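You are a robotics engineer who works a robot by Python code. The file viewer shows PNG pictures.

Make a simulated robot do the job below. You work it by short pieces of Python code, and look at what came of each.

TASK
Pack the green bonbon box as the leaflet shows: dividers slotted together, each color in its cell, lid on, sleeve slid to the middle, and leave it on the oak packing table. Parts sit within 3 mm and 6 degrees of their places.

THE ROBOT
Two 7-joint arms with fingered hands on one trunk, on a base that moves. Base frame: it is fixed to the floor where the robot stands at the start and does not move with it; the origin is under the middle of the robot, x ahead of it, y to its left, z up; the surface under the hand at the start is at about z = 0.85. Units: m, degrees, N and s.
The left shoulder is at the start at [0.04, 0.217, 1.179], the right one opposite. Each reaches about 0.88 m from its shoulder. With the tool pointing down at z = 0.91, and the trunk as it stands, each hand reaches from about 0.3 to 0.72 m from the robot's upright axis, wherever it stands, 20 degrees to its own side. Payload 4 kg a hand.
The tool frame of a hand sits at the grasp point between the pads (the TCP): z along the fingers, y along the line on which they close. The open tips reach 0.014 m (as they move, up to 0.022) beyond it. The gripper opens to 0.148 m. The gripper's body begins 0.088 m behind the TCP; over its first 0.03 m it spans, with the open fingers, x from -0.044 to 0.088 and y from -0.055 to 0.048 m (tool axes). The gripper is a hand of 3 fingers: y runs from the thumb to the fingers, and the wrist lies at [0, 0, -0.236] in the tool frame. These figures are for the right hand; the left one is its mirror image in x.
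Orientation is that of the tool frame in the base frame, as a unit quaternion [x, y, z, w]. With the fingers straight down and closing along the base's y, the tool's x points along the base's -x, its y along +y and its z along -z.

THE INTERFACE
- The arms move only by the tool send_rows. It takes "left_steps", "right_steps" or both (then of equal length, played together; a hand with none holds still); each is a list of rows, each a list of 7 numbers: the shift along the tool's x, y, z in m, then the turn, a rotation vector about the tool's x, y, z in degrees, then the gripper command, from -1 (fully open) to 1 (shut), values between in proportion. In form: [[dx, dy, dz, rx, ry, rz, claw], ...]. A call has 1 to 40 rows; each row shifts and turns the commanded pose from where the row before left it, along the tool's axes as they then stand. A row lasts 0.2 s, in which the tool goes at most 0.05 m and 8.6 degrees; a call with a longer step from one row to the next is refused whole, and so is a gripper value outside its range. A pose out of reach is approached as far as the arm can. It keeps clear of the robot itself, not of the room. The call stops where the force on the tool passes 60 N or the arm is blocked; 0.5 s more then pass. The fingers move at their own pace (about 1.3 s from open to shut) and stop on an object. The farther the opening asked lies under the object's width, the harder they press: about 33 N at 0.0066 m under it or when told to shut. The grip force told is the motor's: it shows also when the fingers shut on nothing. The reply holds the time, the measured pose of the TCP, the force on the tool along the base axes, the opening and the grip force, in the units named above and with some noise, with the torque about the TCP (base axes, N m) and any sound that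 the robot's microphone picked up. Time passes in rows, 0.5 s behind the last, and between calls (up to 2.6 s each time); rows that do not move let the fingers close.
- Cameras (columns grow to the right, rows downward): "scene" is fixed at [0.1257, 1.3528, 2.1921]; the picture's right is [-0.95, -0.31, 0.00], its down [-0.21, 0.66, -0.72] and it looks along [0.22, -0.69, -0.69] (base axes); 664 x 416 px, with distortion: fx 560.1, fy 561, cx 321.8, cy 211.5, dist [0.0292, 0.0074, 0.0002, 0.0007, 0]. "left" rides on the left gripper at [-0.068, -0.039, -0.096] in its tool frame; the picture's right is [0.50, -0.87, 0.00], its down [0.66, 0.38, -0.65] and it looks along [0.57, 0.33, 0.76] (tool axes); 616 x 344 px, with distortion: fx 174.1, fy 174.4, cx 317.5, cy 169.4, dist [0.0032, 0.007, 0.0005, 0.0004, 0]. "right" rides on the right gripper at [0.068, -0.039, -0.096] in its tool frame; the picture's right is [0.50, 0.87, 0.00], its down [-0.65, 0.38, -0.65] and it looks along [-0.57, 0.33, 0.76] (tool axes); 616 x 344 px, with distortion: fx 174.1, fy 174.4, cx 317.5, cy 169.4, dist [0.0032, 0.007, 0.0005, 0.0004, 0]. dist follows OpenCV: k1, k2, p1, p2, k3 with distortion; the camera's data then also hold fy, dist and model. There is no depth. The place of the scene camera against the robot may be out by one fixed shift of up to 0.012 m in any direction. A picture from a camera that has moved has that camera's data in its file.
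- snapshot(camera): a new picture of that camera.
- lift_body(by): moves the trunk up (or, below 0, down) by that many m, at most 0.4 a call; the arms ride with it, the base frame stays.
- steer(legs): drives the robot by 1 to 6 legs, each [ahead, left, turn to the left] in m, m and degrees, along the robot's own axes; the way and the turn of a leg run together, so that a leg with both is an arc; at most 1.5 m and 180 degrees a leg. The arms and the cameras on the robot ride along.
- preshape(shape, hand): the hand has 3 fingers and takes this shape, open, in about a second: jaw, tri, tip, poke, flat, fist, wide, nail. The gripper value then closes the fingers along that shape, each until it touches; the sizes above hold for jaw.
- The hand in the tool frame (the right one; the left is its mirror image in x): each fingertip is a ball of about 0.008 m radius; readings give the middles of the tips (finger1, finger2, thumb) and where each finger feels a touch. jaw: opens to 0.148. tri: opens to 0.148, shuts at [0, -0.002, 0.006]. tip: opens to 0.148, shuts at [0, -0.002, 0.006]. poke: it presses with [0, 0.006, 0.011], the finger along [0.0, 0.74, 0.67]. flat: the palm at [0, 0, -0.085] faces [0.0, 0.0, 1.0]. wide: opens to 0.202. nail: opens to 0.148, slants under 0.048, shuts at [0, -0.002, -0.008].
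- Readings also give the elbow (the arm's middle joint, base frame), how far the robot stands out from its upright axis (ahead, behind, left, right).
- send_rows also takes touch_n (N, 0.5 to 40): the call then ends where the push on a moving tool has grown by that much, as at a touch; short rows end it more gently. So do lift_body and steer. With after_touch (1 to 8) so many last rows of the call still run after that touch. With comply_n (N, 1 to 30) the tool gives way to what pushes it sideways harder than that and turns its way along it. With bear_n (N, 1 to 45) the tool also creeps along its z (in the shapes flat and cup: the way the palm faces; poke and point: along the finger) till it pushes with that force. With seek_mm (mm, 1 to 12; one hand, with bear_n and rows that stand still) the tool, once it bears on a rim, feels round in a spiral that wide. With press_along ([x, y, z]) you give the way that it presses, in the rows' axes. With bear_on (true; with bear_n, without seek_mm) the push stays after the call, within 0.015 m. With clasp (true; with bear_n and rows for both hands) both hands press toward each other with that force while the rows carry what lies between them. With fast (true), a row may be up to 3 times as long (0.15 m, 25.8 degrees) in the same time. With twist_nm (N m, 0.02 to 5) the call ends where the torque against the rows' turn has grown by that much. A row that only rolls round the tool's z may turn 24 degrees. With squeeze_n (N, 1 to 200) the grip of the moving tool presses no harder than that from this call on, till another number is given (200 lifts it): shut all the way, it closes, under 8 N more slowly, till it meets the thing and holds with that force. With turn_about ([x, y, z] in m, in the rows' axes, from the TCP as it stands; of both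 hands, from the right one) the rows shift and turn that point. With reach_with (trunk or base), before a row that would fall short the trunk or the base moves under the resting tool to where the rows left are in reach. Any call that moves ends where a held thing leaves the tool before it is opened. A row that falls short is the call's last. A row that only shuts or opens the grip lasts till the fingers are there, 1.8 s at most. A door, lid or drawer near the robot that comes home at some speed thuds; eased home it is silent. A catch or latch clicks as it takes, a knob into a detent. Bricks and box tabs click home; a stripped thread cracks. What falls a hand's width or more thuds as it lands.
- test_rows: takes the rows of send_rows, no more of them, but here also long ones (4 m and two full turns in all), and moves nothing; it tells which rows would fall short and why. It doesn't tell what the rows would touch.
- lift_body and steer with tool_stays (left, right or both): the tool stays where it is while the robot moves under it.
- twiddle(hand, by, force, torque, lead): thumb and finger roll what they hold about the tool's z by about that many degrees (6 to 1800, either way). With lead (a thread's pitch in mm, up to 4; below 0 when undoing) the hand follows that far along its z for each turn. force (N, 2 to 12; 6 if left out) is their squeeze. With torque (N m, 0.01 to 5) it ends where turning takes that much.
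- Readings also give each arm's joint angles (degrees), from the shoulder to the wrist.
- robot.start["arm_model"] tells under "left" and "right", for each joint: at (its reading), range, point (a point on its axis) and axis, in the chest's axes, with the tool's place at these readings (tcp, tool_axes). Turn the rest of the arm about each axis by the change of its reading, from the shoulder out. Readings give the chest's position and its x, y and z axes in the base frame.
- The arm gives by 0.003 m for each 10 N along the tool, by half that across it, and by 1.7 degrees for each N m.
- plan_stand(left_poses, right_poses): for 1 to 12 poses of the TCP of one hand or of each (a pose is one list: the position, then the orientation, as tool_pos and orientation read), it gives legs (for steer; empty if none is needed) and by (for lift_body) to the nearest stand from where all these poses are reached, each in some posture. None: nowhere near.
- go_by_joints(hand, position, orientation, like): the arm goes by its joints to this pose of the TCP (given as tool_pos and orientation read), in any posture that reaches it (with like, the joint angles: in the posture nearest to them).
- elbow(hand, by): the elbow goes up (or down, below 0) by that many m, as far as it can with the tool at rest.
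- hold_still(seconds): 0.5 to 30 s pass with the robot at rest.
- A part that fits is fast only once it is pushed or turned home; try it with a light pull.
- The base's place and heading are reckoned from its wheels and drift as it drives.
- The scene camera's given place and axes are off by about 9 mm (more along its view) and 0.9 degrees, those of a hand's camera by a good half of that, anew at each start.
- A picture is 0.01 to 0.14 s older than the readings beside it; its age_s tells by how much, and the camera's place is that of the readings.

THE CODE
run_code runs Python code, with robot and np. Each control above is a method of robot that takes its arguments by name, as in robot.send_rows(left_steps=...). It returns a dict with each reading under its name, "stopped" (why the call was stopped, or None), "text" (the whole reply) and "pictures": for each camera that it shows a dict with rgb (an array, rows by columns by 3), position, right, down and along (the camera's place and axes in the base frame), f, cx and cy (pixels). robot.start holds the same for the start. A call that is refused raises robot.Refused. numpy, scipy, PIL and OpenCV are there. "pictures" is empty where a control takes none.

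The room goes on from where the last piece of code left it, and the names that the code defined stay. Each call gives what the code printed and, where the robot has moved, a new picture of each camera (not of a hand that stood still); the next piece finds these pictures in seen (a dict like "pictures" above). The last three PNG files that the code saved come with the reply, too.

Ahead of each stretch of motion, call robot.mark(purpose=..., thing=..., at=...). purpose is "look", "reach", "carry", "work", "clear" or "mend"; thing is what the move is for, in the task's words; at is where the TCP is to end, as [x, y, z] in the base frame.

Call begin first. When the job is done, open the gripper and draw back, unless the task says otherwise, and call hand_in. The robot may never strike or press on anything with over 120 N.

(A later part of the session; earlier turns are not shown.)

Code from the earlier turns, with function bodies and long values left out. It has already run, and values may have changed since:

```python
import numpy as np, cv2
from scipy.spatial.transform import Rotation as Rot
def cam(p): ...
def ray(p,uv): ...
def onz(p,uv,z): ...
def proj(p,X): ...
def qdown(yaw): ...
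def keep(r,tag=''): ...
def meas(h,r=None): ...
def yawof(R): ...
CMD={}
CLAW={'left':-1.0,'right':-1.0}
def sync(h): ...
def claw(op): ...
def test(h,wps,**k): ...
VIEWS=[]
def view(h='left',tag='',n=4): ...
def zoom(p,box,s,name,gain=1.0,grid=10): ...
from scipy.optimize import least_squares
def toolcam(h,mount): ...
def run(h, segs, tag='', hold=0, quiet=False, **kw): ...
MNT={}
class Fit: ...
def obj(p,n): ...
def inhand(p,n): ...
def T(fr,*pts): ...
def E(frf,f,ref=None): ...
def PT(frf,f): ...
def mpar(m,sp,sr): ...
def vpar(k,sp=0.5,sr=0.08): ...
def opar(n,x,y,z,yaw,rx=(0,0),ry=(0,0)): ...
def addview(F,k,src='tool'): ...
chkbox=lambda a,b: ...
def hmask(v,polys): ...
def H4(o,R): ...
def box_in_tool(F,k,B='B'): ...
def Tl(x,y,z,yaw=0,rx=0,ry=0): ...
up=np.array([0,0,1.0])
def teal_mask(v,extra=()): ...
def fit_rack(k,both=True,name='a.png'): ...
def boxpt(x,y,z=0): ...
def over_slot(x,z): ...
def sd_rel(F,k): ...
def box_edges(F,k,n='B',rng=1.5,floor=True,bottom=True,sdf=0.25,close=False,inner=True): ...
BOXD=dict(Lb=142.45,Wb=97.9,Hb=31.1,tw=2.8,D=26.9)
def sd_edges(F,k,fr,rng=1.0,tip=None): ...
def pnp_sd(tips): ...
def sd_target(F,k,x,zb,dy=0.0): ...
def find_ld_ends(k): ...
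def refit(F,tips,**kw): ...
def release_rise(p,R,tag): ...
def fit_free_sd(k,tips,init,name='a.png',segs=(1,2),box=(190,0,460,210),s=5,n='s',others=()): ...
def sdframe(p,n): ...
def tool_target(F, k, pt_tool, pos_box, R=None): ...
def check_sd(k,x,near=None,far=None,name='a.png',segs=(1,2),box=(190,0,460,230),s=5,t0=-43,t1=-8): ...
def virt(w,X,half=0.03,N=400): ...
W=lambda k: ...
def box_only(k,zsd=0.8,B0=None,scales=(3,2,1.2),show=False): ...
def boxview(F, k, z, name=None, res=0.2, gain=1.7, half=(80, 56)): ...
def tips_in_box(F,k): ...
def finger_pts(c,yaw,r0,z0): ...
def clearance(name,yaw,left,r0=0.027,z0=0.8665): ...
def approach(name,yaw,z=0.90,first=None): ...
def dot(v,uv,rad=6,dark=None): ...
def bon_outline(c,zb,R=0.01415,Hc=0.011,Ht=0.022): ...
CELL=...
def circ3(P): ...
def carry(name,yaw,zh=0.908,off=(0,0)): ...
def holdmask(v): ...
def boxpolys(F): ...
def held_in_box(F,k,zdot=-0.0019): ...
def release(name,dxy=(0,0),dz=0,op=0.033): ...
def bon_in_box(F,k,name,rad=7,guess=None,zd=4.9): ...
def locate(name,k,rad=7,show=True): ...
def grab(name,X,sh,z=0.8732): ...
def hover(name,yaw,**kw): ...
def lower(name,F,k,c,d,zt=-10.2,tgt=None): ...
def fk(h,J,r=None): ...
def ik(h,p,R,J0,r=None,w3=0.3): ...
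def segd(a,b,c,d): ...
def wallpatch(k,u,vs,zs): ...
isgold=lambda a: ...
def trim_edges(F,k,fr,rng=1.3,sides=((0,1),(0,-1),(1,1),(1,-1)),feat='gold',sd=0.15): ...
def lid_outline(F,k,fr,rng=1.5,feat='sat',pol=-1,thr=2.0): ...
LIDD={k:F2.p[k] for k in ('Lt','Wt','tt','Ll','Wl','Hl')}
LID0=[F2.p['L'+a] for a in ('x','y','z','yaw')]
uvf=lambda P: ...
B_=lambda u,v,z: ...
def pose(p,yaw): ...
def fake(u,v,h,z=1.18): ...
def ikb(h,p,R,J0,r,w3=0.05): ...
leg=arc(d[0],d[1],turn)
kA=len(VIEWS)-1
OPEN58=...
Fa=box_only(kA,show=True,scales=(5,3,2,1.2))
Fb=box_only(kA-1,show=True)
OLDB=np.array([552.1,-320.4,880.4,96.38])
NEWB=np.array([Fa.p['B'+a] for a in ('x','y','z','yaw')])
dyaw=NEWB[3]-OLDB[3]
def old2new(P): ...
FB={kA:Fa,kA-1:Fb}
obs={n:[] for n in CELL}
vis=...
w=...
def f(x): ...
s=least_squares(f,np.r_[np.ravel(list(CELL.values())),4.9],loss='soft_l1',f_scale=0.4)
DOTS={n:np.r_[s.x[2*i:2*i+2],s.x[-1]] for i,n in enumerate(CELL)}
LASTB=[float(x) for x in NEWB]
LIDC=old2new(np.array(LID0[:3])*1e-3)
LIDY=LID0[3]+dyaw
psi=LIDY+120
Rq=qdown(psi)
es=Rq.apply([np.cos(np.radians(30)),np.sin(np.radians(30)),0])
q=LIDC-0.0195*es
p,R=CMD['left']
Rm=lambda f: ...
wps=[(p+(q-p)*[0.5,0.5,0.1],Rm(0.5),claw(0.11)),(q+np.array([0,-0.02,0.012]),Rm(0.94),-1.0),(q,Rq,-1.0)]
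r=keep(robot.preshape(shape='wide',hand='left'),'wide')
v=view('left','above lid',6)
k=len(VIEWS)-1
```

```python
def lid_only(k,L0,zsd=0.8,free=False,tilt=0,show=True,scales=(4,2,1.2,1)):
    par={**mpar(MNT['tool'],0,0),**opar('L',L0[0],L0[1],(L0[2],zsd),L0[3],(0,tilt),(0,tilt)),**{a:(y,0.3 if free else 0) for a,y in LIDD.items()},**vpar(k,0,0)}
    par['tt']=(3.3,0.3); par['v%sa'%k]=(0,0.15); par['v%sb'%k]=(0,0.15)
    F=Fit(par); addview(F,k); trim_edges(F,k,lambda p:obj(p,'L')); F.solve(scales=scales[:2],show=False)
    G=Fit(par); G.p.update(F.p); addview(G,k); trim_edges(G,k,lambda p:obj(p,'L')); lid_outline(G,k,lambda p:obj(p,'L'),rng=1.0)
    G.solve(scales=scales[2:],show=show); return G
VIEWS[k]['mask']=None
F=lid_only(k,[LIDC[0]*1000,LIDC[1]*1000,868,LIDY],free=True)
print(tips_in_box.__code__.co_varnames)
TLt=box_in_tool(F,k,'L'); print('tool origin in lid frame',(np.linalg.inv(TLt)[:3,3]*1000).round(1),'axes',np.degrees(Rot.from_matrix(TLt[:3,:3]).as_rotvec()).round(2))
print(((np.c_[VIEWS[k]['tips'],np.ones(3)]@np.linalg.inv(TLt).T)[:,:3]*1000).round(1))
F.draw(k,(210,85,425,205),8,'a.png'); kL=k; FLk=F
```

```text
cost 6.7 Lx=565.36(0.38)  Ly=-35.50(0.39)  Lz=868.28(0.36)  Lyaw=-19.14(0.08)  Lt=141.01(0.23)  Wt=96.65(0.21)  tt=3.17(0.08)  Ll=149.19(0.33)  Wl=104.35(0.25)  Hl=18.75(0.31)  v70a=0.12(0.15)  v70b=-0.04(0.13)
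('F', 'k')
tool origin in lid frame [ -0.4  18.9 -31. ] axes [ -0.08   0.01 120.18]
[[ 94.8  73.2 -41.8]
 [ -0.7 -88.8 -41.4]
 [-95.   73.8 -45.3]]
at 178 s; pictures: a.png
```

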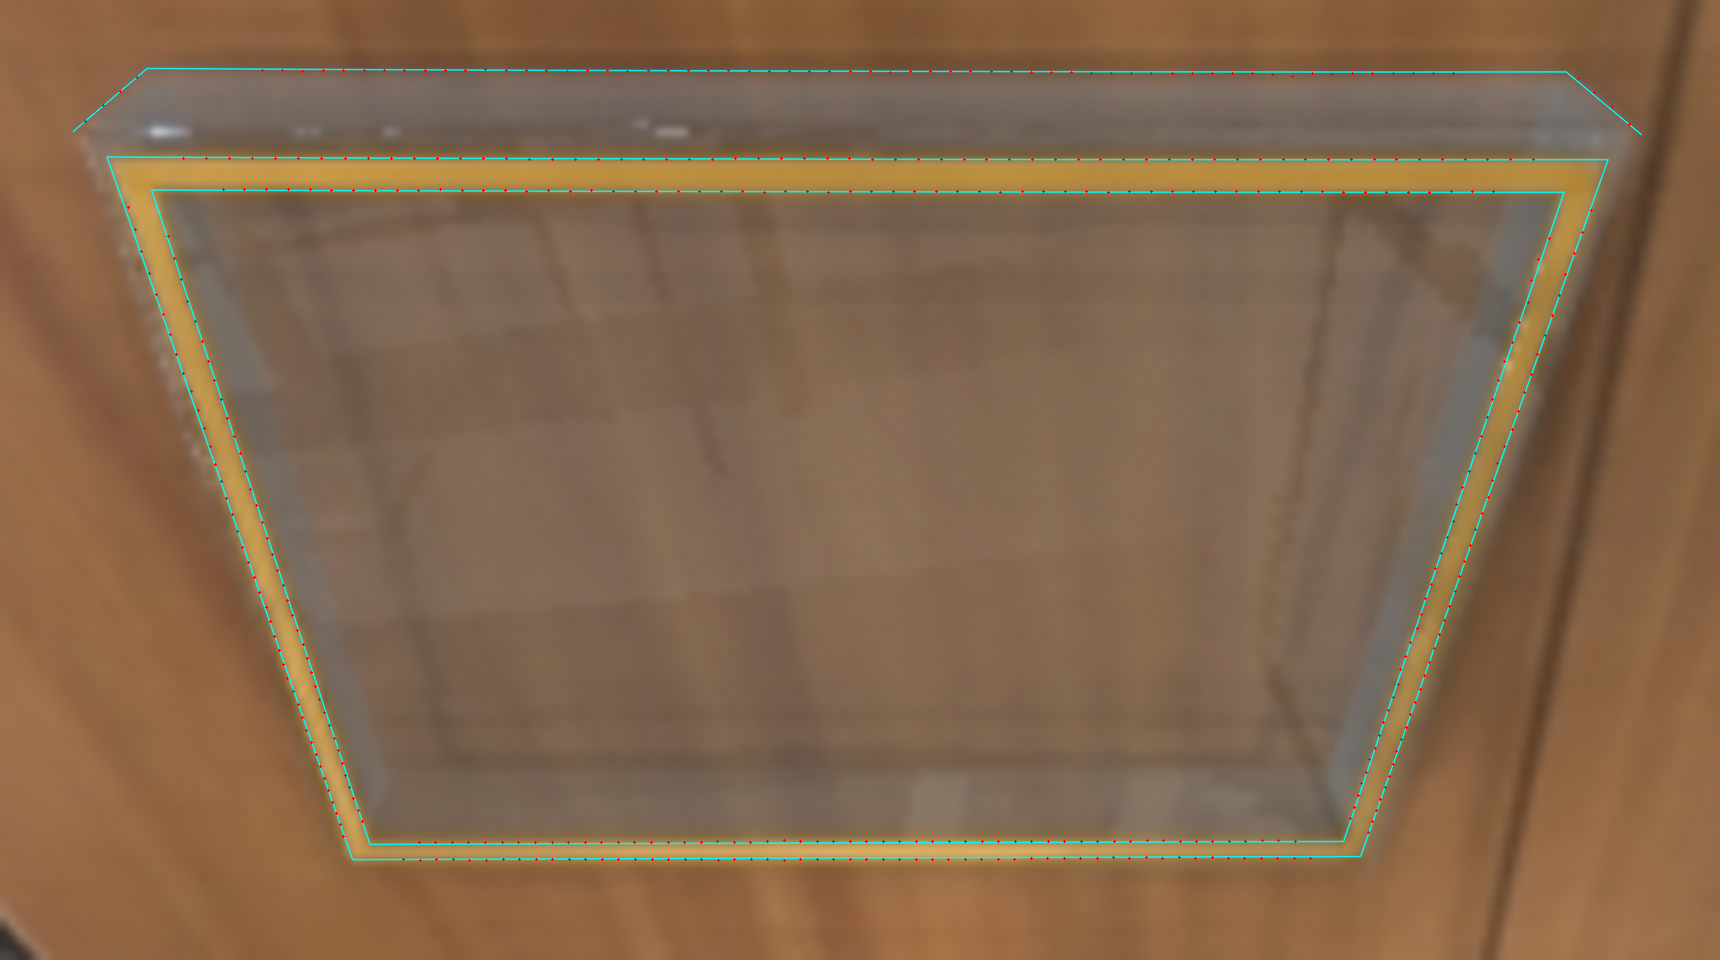

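```python
claww=lambda op:float(np.clip(1-2*op/0.202,-1,1))
def lid_target(F,k,pos,pt=(0,0,0),R=None,name='L'):
    Tb=box_in_tool(F,k,name); p,R0=VIEWS[k]['cmd']; R=R0 if R is None else R
    return p+R0.apply(Tb[:3,:3]@(np.array(pos)*1e-3)+Tb[:3,3])-R.apply(np.array(pt)*1e-3)
p,R=CMD['left']; e=p-meas('left')[0]
q=lid_target(F,k,(0,20.8,-8))-0.3*e; print(((q-p)*1000).round(1))
r=run('left',[([(p+(q-p)*0.6,R,claww(0.158))],dict(n=1)),([(q+0.002*up,R,None)],dict(n=1)),([(q,R,None)],dict(n=1))],'down to lid',hold=1)
v=view('left','at lid top',6); k=len(VIEWS)-1; v['mask']=None
L0=[F.p['L'+a] for a in ('x','y','z','yaw')]
F=lid_only(k,L0)
def tips_in(F,k,n='L'):
    T_=np.linalg.inv(box_in_tool(F,k,n)); print('tool origin',(T_[:3,3]*1000).round(1),'rot',np.degrees(Rot.from_matrix(T_[:3,:3]).as_euler('zxy')).round(2)); print(((np.c_[VIEWS[k]['tips'],np.ones(3)]@T_.T)[:,:3]*1000).round(1))
tips_in(F,k)
F.draw(k,(130,60,510,260),5,'a.png')
```

```text
[  0.6   1.3 -22.3]
down to lid rows 4 stopped None pos [ 0.5713 -0.0167  0.8769] yaw 101.03 err mm [ 0.2 -2.3  2.2] eang [-0.16 -0.02  0.24]
   F [-0.5, 0.5, 0.4] M [0.03, -0.01, -0.01] open 0.1599 grip 0.1 J [74.5, 57.1, -81.4, 115.4, -134.5, 108.5, 39.5]
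   tips [[-0.0737, 0.0431, 0.0039], [0.0745, 0.0428, 0.004], [-0.0001, -0.0889, 0.0013]]
cost 13.5 Lx=563.61(0.31)  Ly=-35.46(0.20)  Lz=868.67(0.18)  Lyaw=-19.13(0.08)  tt=3.20(0.07)  v71a=0.20(0.10)  v71b=-0.01(0.11)
tool origin [-1.  20.6 -8. ] rot [-120.17   -0.05   -0.01]
[[ 73.3  62.7  -4.1]
 [ -1.5 -65.3  -3.9]
 [-77.8  65.4  -6.7]]
at 180 s; pictures: scene, left, a.png
```

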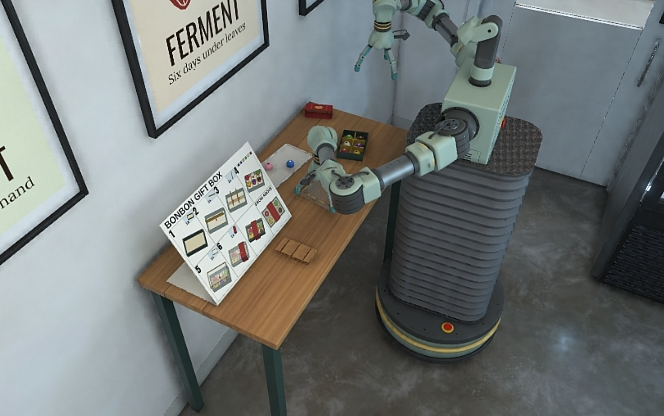

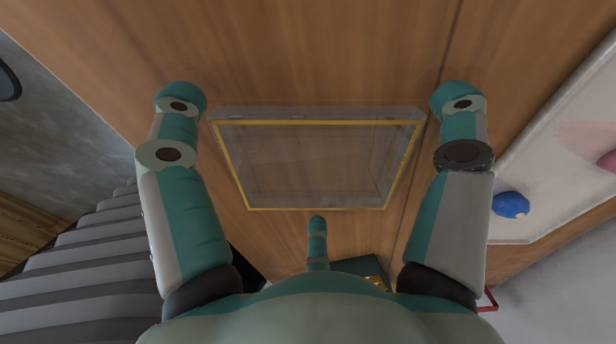

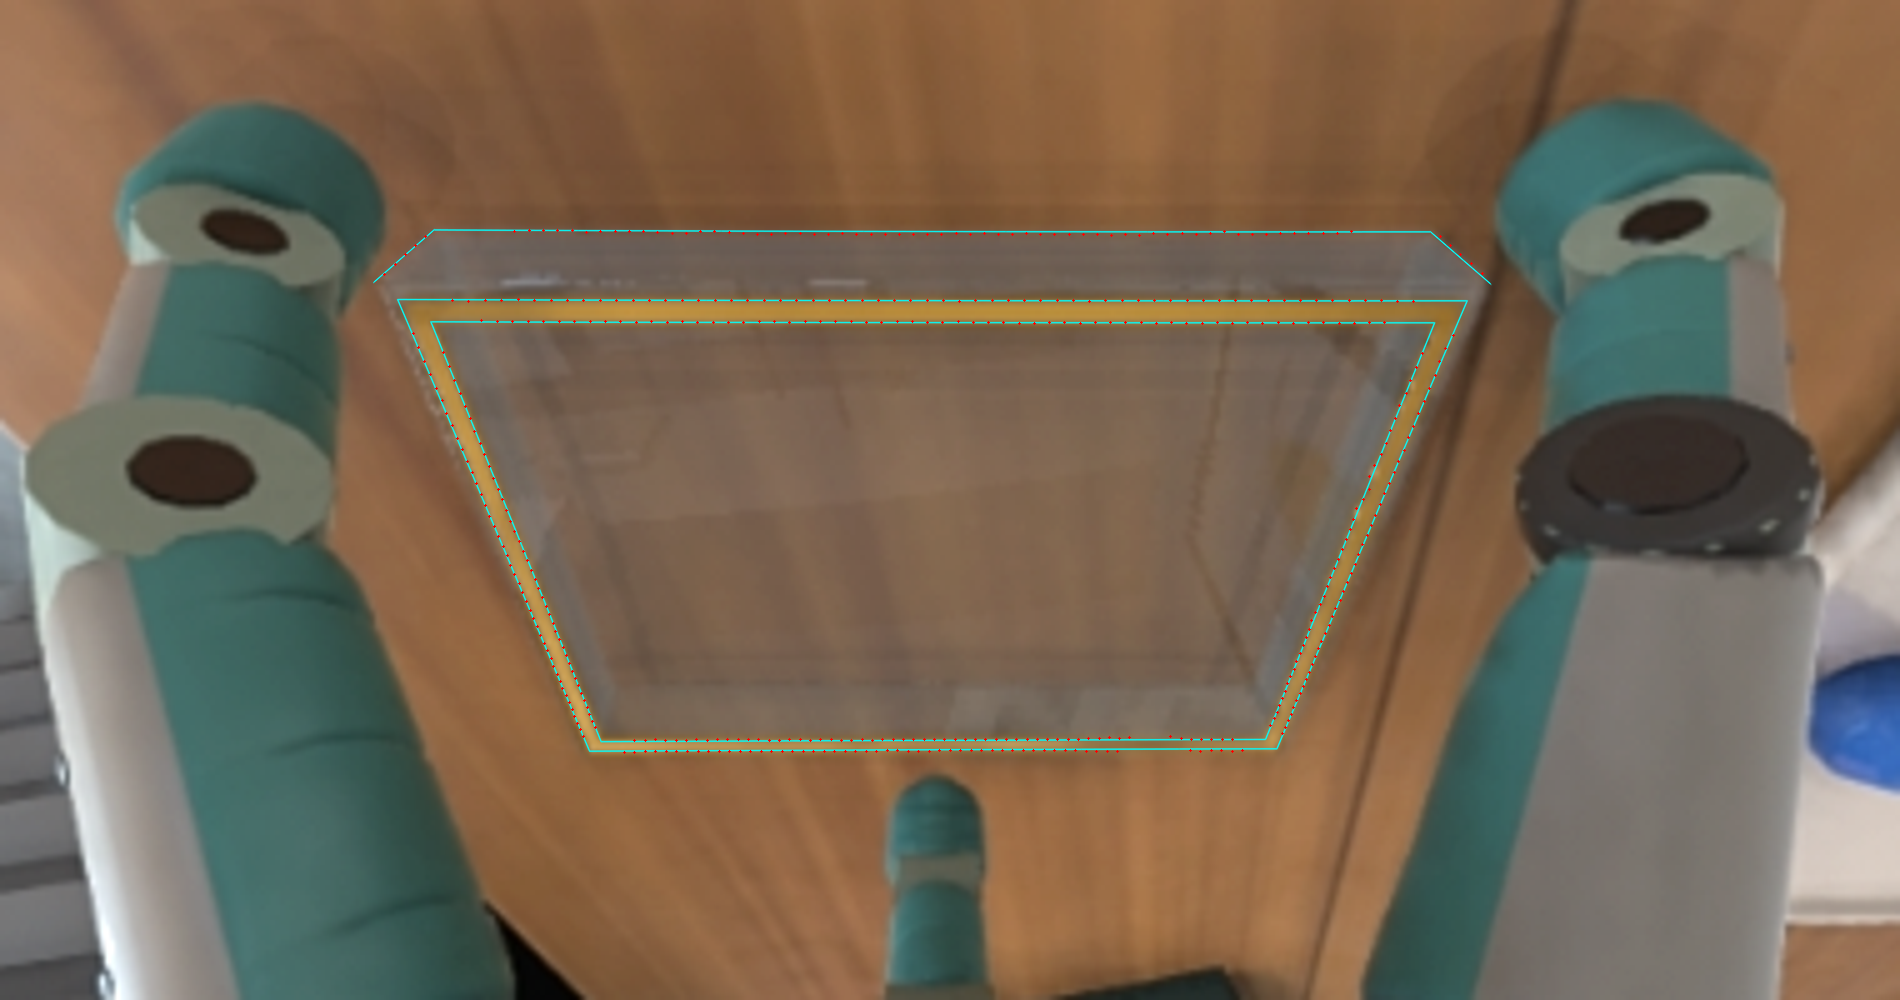

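```python
p,R=CMD['left']
q=lid_target(F,k,(0,21.4,2.3)); print(((q-p)*1000).round(1))
r=run('left',[([(np.r_[q[:2],p[2]-0.003],R,None)],dict(n=1)),([(q,R,None)],dict(n=3,ease=False))],'beside lid',touch_n=3)
if not r['stopped']:
    r=run('left',[([(None,None,1.0)],dict(n=1))],'close lid',hold=1,squeeze_n=7)
v=view('left','hold lid',6); k=len(VIEWS)-1; v['mask']=None
F=lid_only(k,L0,tilt=1.0); tips_in(F,k)
F.draw(k,(130,60,510,260),5,'a.png')
```

```text
[ -0.7   1.1 -10.3]
beside lid rows 4 stopped None pos [ 0.5708 -0.0171  0.8664] yaw 101.03 err mm [ 0.4 -3.8  2. ] eang [-0.02  0.16  0.24]
   F [0.6, 0.6, -0.3] M [0.01, -0.04, 0.01] open 0.1555 grip 0.1 J [73.0, 57.2, -81.6, 115.2, -135.1, 107.2, 39.9]
   tips [[-0.0747, 0.0434, 0.0031], [0.0748, 0.043, 0.0034], [0.0002, -0.0874, 0.0029]]
close lid rows 2 stopped None pos [ 0.5708 -0.017   0.8666] yaw 101.03 err mm [ 0.4 -3.7  2.2] eang [-0.    0.    0.24]
   F [-0.3, 0.1, 1.0] M [0.04, 0.01, -0.02] open 0.1389 grip 7.2 J [73.1, 57.2, -81.6, 115.2, -135.1, 107.2, 39.9]
   tips [[-0.064, 0.0335, 0.0072], [0.0664, 0.0395, 0.006], [0.0002, -0.0766, 0.0071]]
   extra left_mean force [-0.07, -0.11, 0.36]
   extra left_touch [[-0.0593, 0.0378, 0.002], [0.0621, 0.0357, -0.0006], [0.0056, -0.0727, -0.0002]]
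   extra right_mean force [-0.14, -0.24, 0.12]
cost 10.1 Lx=564.66(0.30)  Ly=-36.31(0.31)  Lz=869.73(0.30)  Lyaw=-19.06(0.10)  Lrx=0.77(0.19)  Lry=-0.07(0.22)  tt=3.17(0.07)  v72a=0.05(0.17)  v72b=-0.01(0.15)
tool origin [ 0.5 20.4  2.9] rot [-120.1    -0.82    0.07]
[[ 61.6  59.1   9.5]
 [  1.4 -56.8  10. ]
 [-65.8  58.7   9.6]]
at 182 s; pictures: scene, left, a.png
```

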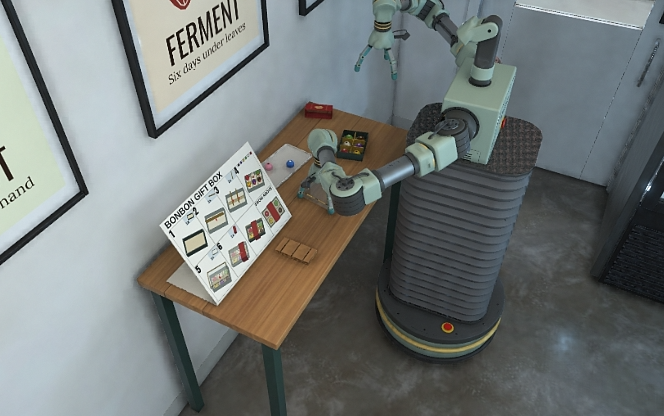

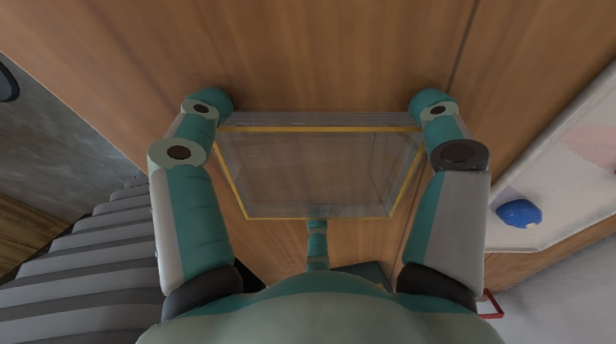

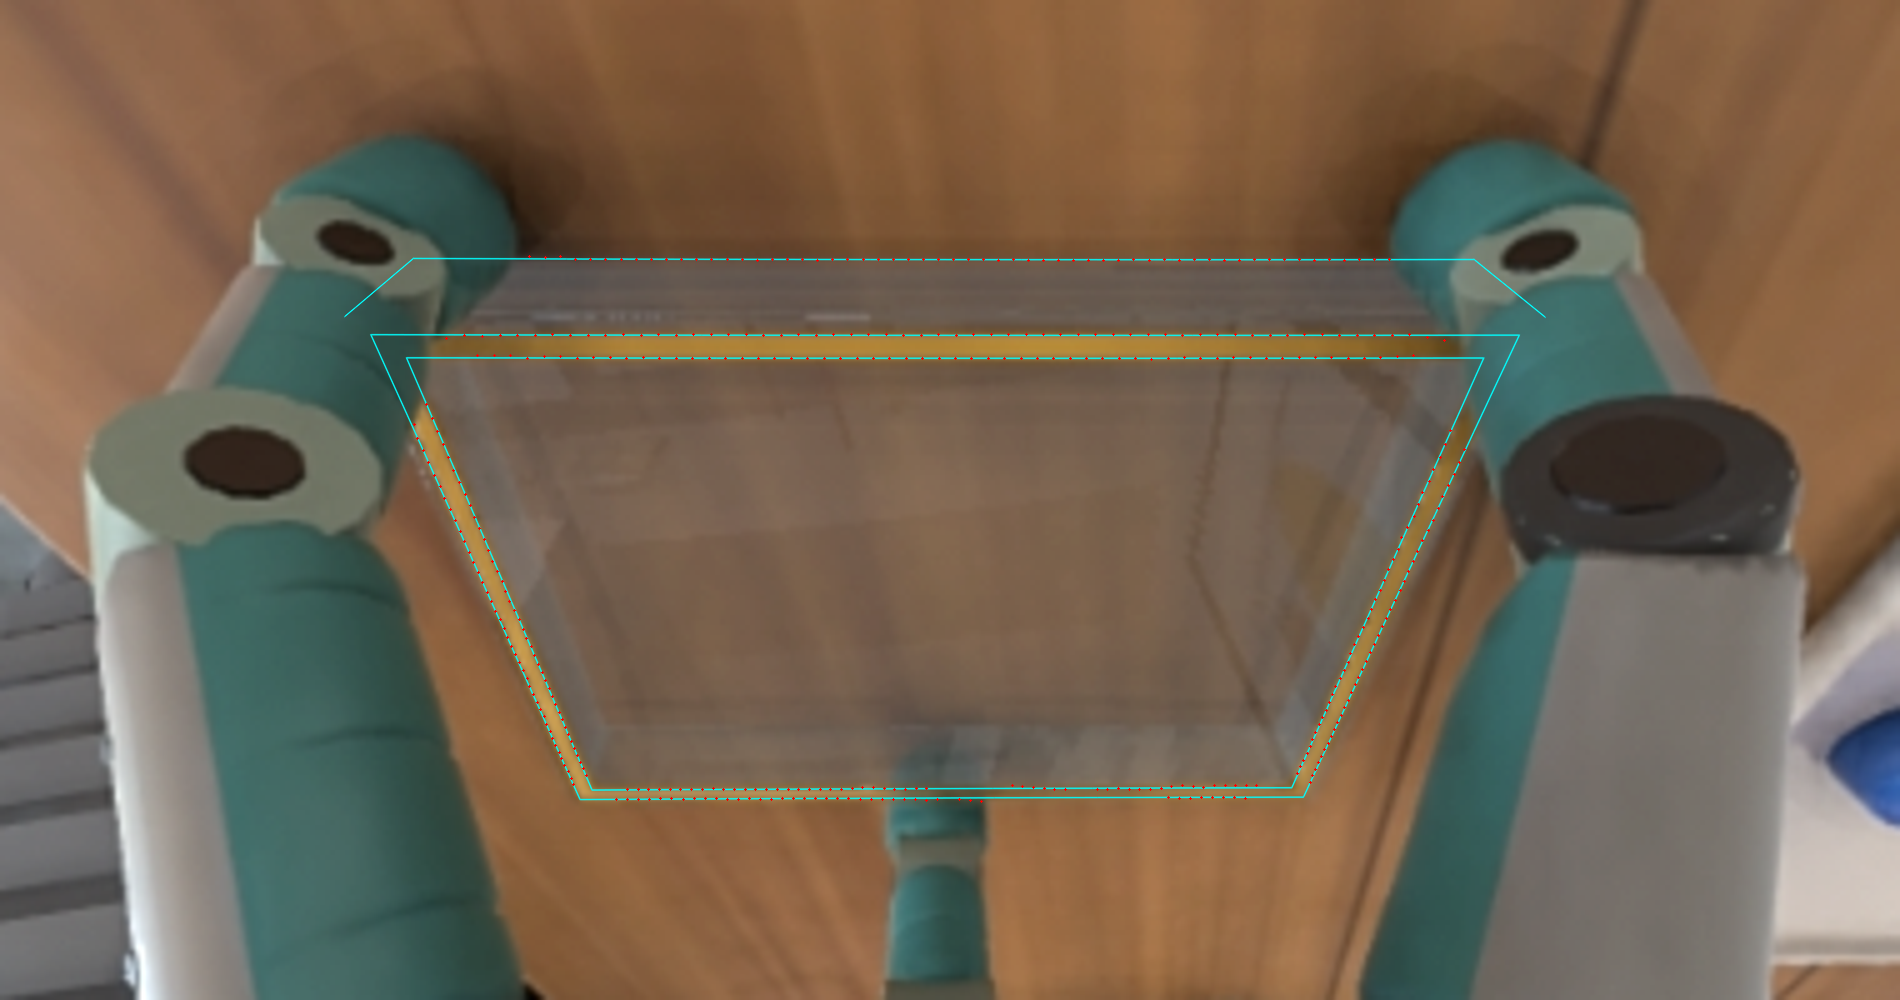

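```python
def lid_in_hand(k,H0=None,show=True,mask=True):
    v=VIEWS[k]; tc=toolcam('left',MNT['tool']); tc['rgb']=v['rgb']
    H0=H0 or LH
    par={**{'H'+a:(H0[a],None) for a in ('x','y','z','yaw','rx','ry')},**{a:(y,0) for a,y in LIDD.items()}}; par['tt']=(3.2,0.3)
    F=Fit(par); F.views[k]=(v,lambda p:tc); fr=lambda p:inhand(p,'H'); trim_edges(F,k,fr); F.solve(scales=(3,2,1.2,1),show=show); return F
LIDD.update({'Lt':141.03,'Wt':96.62,'Ll':149.1,'Wl':104.4,'Hl':18.75})
LIDM=[np.array([(132,344),(160,300),(146,170),(146,140),(165,132),(178,110),(180,96),(205,83),(228,92),(236,108),(231,123),(216,131),(210,160),(238,265),(246,290),(392,288),(400,262),(430,172),(424,145),(420,132),(405,112),(410,95),(432,85),(455,96),(461,112),(474,138),(492,150),(492,300),(505,344)])]
VIEWS[k]['mask']=hmask(VIEWS[k],LIDM)
T_=box_in_tool(F,k,'L'); e_=Rot.from_matrix(T_[:3,:3]).as_euler('zxy',degrees=True)
LH=dict(zip(('x','y','z','yaw','rx','ry'),np.r_[T_[:3,3]*1000,e_]))
H1=lid_in_hand(k)
p,R=CMD['left']
robot.mark(purpose='carry',thing='lid',at=[float(x) for x in boxpt(0,-20.4,0)])
r=run('left',[([(p+0.006*up,R,None)],dict(n=1)),([(p+0.022*up,R,None)],dict(n=1))],'lift lid')
v=view('left','lifted lid',6); k=len(VIEWS)-1; v['mask']=hmask(v,LIDM)
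H2=lid_in_hand(k)
H2.draw(k,(130,60,510,260),5,'a.png')
```

```text
cost 7.4 Hx=17.80(0.09)  Hy=9.74(0.14)  Hz=-3.27(0.07)  Hyaw=120.09(0.10)  Hrx=-0.34(0.13)  Hry=0.74(0.12)  tt=3.17(0.07)
lift lid rows 2 stopped None pos [ 0.5723 -0.0166  0.8871] yaw 101.03 err mm [ 1.9 -3.3  0.7] eang [-0.16 -0.02  0.24]
   F [-0.1, 0.4, -1.2] M [-0.01, 0.0, 0.0] open 0.139 grip 7.0 J [75.9, 57.4, -81.1, 115.9, -133.9, 109.9, 38.9]
   tips [[-0.0634, 0.0347, 0.0084], [0.0679, 0.0387, 0.0061], [-0.0001, -0.0757, 0.0079]]
   extra left_touch [[-0.0582, 0.0378, 0.0024], [0.0626, 0.0358, -0.0007], [0.0045, -0.0721, -0.0008]]
cost 12.3 Hx=18.39(0.09)  Hy=10.22(0.14)  Hz=-2.74(0.07)  Hyaw=119.80(0.10)  Hrx=-0.41(0.14)  Hry=1.11(0.13)  tt=3.09(0.07)
at 183 s; pictures: scene, left, a.png
```

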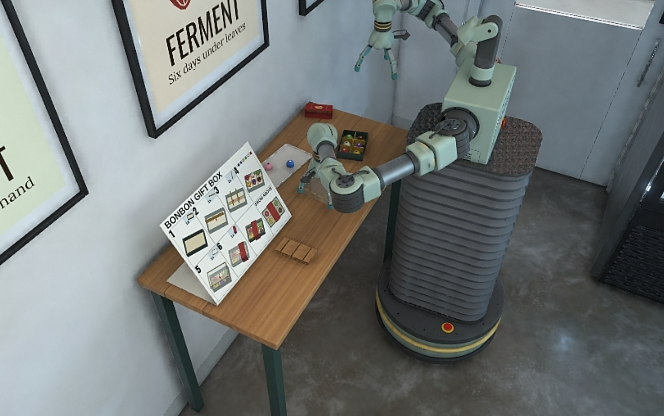

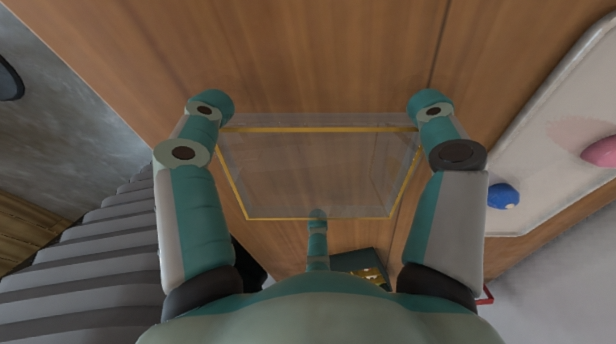

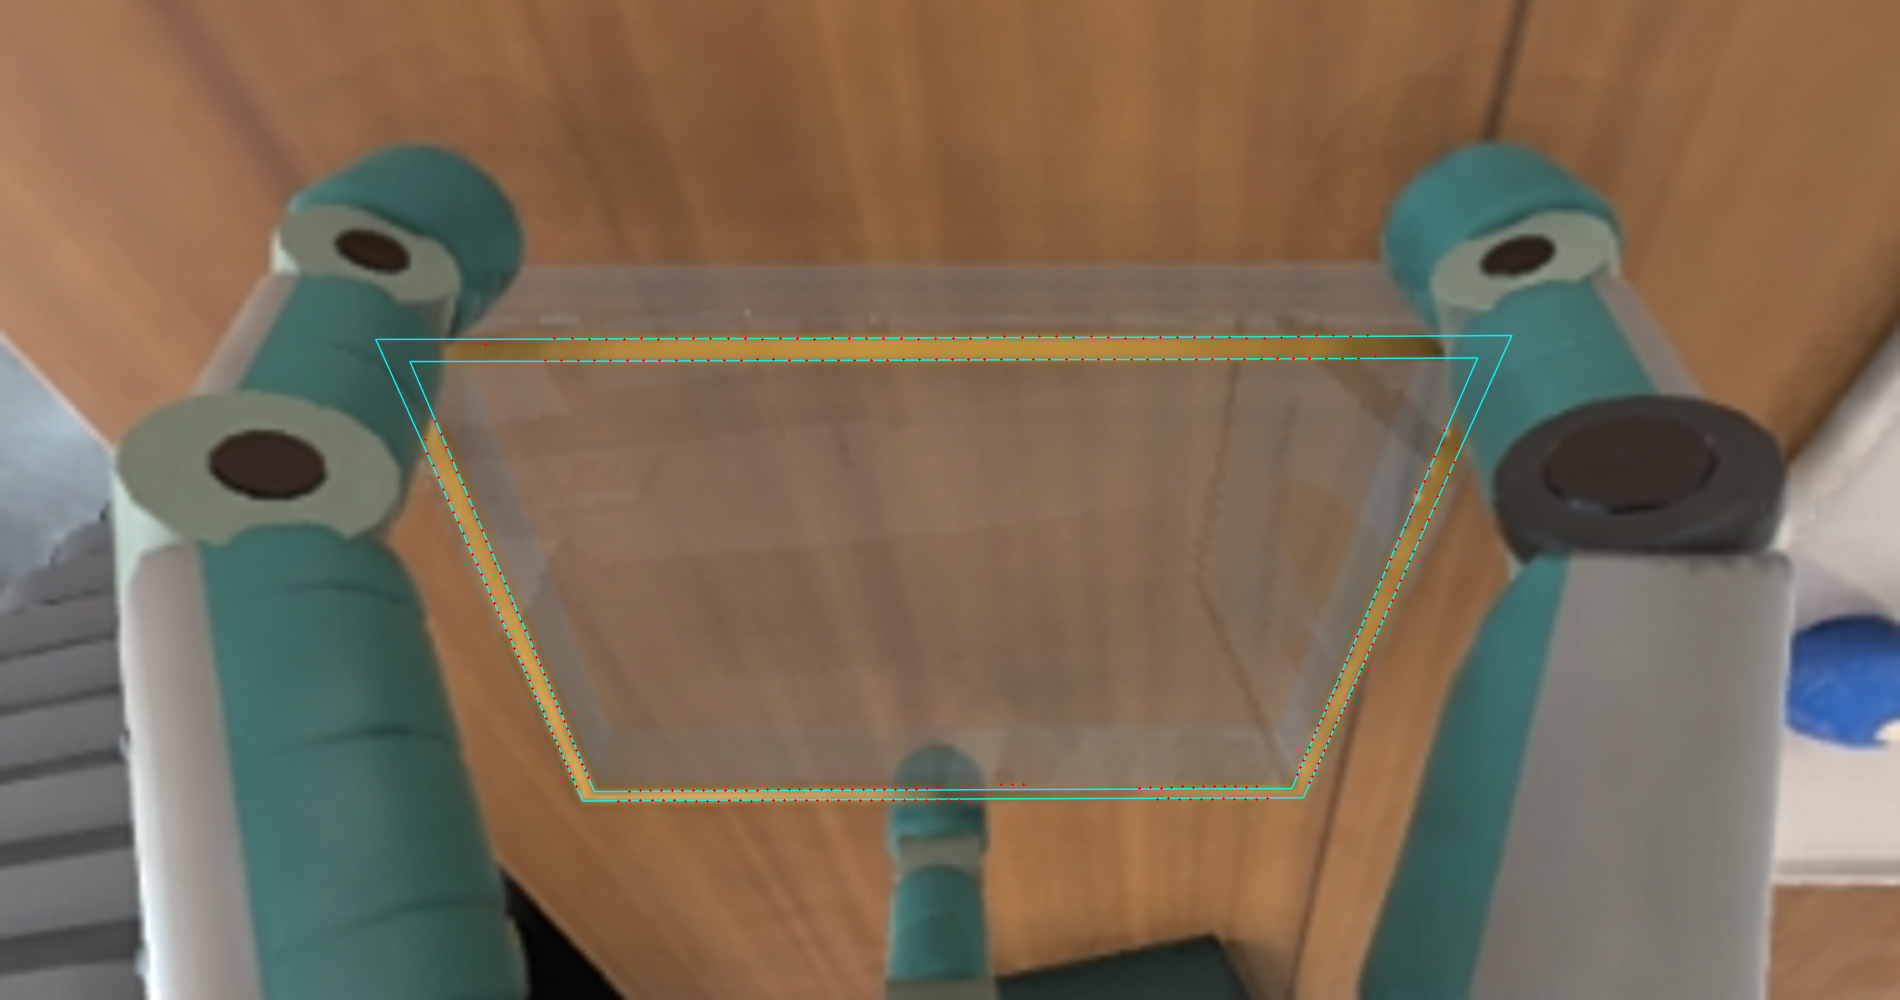

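```python
LH={a:H2.p['H'+a] for a in ('x','y','z','yaw','rx','ry')}
Th=H4(*inhand(H2.p,'H')); Tb=H4(np.r_[LASTB[:2],880.2]*1e-3,qdown(LASTB[3]).as_matrix())
M=Tb@Tl(0,0,-29,180)@np.linalg.inv(Th); q=M[:3,3]; Rq=Rot.from_matrix(M[:3,:3]); print(q,yawof(Rq),np.degrees((qdown(yawof(Rq)).inv()*Rq).as_rotvec()))
p,R=CMD['left']; Rm=lambda f:R*Rot.from_rotvec((R.inv()*Rq).as_rotvec()*f); d=q-p; d[2]=0; d/=np.linalg.norm(d)
segs=[([(np.r_[(p+0.04*d)[:2],0.918],Rm(0.15),None),(np.r_[(q-0.035*d)[:2],0.922],Rm(0.93),None),(q+0.005*up,Rq,None)],dict(step=0.03,rstep=6)),([(q,Rq,None)],dict(n=1))]
print(test('left',segs[0][0],**segs[0][1]))
r=run('left',segs,'lid over box',hold=1)
v=view('left','lid over box',8); k=len(VIEWS)-1; v['mask']=hmask(v,LIDM)
H3=lid_in_hand(k)
zoom(v,(130,60,510,260),5,'a.png',1.5)
```

```text
[ 0.57153649 -0.32162891  0.9068909 ] 35.681226203960385 [ 0.41492498 -1.10611201 -0.00400527]
every row is in reach
left fingertips at the last pose, as now bent (base frame): [[0.603, -0.258, 0.905], [0.495, -0.332, 0.905], [0.617, -0.385, 0.906]]
lid over box rows 15 stopped None pos [ 0.5729 -0.3248  0.9076] yaw 35.99 err mm [ 1.4 -3.2  0.7] eang [-0.14 -0.13  0.31]
   F [0.0, -0.9, -0.5] M [-0.01, -0.01, 0.05] open 0.1381 grip 7.1 J [86.9, 11.0, -91.6, 96.6, -128.9, 107.2, 3.1]
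   tips [[-0.0624, 0.0332, 0.0078], [0.0674, 0.0379, 0.0046], [0.0002, -0.0746, 0.007]]
   extra left_touch [[-0.0576, 0.037, 0.0021], [0.063, 0.0364, -0.0007], [0.0048, -0.0708, -0.0001]]
cost 14.0 Hx=18.70(0.10)  Hy=9.66(0.13)  Hz=-2.96(0.07)  Hyaw=119.96(0.11)  Hrx=-0.46(0.14)  Hry=1.25(0.11)  tt=3.14(0.07)
at 187 s; pictures: scene, left, a.png
```

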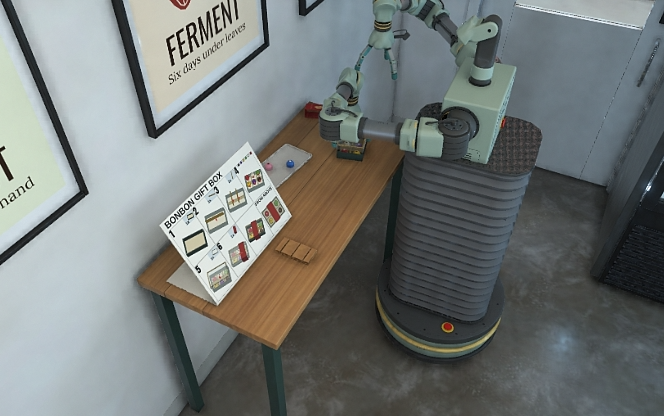

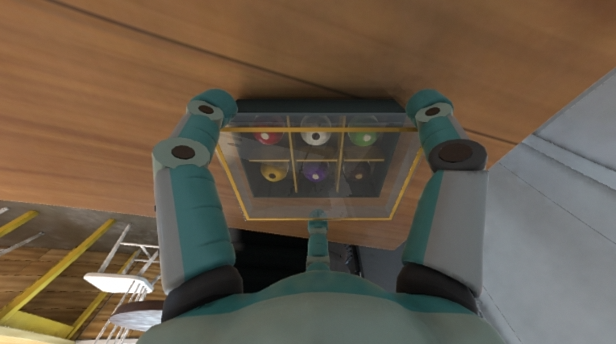

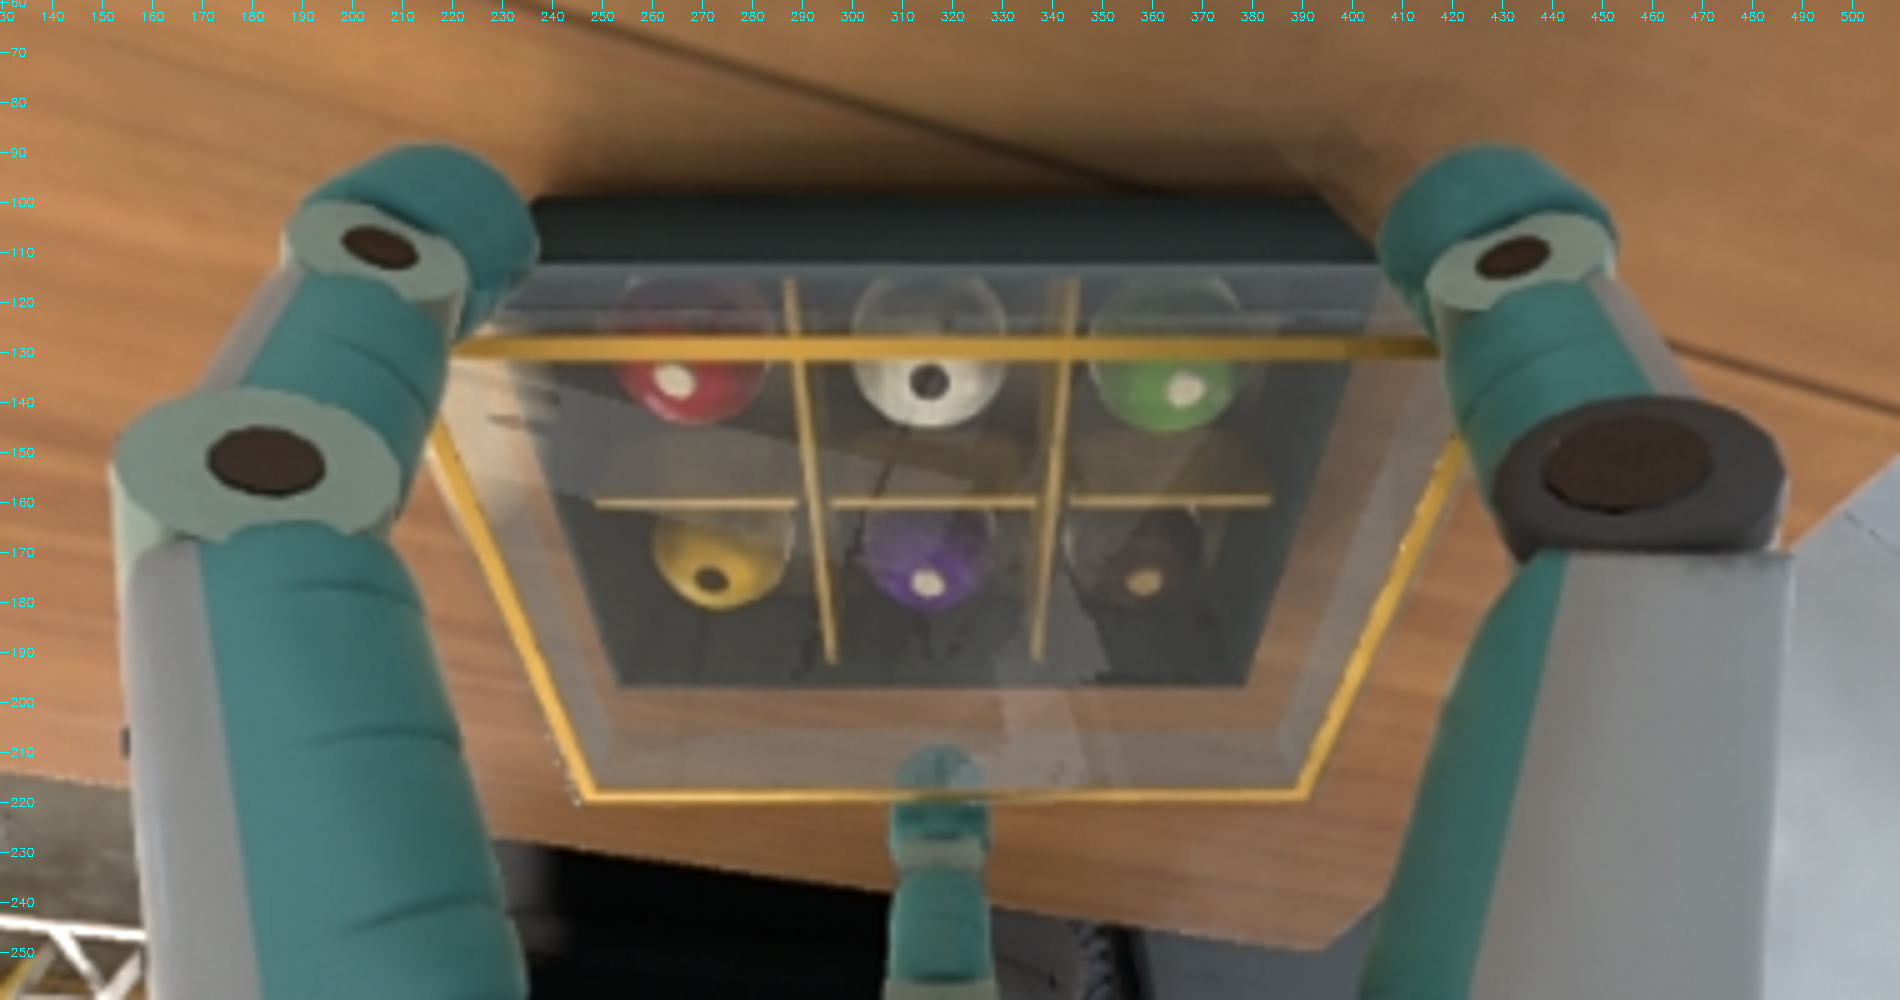

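```python
def box_thru(F,k,fr,rng=1.2,sides=((0,1),(0,-1),(1,1),(1,-1))):
    p=F.p; w=F.views[k][1](p); o,R=fr(p); c=R.T@(cam(w)[0]-o)*1000
    for ax,sg in sides:
        def seg(p,z,ax=ax,sg=sg):
            a=p['Lb']/2; b=p['Wb']/2
            return ((sg*a,-b,z),(sg*a,b,z)) if ax==0 else ((-a,sg*b,z),(a,sg*b,z))
        nrm=np.zeros(3); nrm[ax]=sg; facing=c[ax]*sg-(p['Lb'] if ax==0 else p['Wb'])/2
        if facing<1: F.edges.append((k,E(fr,lambda p,seg=seg:seg(p,0),-nrm),dict(feat='R',pol=-1,rng=rng,thr=8,t0=0.03,t1=0.97,chk=lambda a,b:(a[:,0]<a[:,1]+6)&(b[:,0]>a[:,0]+15)&((b[:,1]-b[:,2])/(b[:,0]+10)<0.3))))
        elif facing>4: F.edges.append((k,E(fr,lambda p,seg=seg:seg(p,p['Hb']),(0,0,-1)),dict(feat='R',pol=-1,rng=rng,sd=0.3)))
    for sx in (1,-1):
        for sy in (1,-1):
            fx=c[0]*sx-p['Lb']/2; fy=c[1]*sy-p['Wb']/2
            if fx*fy<0 and max(fx,fy)>8: F.edges.append((k,E(fr,lambda p,sx=sx,sy=sy:((sx*p['Lb']/2,sy*p['Wb']/2,0),(sx*p['Lb']/2,sy*p['Wb']/2,p['Hb'])),(-sx,-sy,0)),dict(feat='R',pol=-1,rng=rng,chk=chkbox,t0=0.4,t1=0.9)))
def add_dots(F,k,fr,names,sd=0.35):
    w=F.views[k][1](F.p)
    for n in names:
        X0=T(fr(F.p),DOTS[n])[0]; D=((X0-cam(w)[0])@cam(w)[1][2]); rad=max(4,int(round(0.0035*174/D*1.55)))
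        uv,_=dot(VIEWS[k],proj(w,X0)[0],rad=rad); F.points.append((k,PT(fr,lambda p,n=n:DOTS[n]),uv,sd))
def lid_on_box(k,names=list(CELL),B0=None,show=True,first=(4,2.5,1.5)):
    b=B0 or LASTB; v=VIEWS[k]; tc=toolcam('left',MNT['tool']); tc['rgb']=v['rgb']
    par={**mpar(MNT['tool'],0,0),**opar('B',b[0],b[1],(880.2,1.0),b[3]),**{a:(y,0) for a,y in BOXD.items()},**vpar(k,0,0)}
    par['v%sa'%k]=(0,0.15); par['v%sb'%k]=(0,0.15); fr=lambda p:obj(p,'B')
    F=Fit(par); addview(F,k); box_thru(F,k,fr); F.solve(scales=first,show=False)
    G=Fit(par); G.p.update(F.p); addview(G,k); box_thru(G,k,fr,rng=1.0); add_dots(G,k,fr,names); G.solve(scales=(1.2,1),show=show)
    if show: G.report()
    Hh=lid_in_hand(k,show=show); Th=H4(*inhand(Hh.p,'H')); Tb=box_in_tool(G,k); D=np.linalg.inv(Tb)@Th
    print('lid in box',(D[:3,3]*1000).round(2),'yaw,rx,ry',Rot.from_matrix(Tl(0,0,0,180)[:3,:3].T@D[:3,:3]).as_euler('zxy',degrees=True).round(2))
    return G,Hh,Tb,Th,D
G,Hh,Tb,Th,D=lid_on_box(k)
G.draw(k,(200,85,440,230),8,'a.png')
```

```text
cost 19.2 Bx=551.81(0.68)  By=-325.09(0.54)  Bz=879.39(0.50)  Byaw=95.91(0.13)  v74a=0.12(0.18)  v74b=-0.34(0.25)
[0:74 n35 -0.14/0.13] [1:74 n30 -0.15/0.15] [2:74 n59 0.41/0.18] [3:74 n52 0.20/0.15] [4:74 n4 0.01/0.11] [5:74 n1 0.03/0.00]
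points [[0.0, 2.6], [0.2, 0.2], [-0.1, -0.1], [-0.2, 0.5], [0.6, 0.3], [0.1, 0.2]]
cost 14.0 Hx=18.70(0.10)  Hy=9.66(0.13)  Hz=-2.96(0.07)  Hyaw=119.96(0.11)  Hrx=-0.46(0.14)  Hry=1.25(0.11)  tt=3.14(0.07)
lid in box [  2.76  -0.55 -30.09] yaw,rx,ry [-0.12 -0.32 -0.11]
at 187 s; pictures: a.png
```

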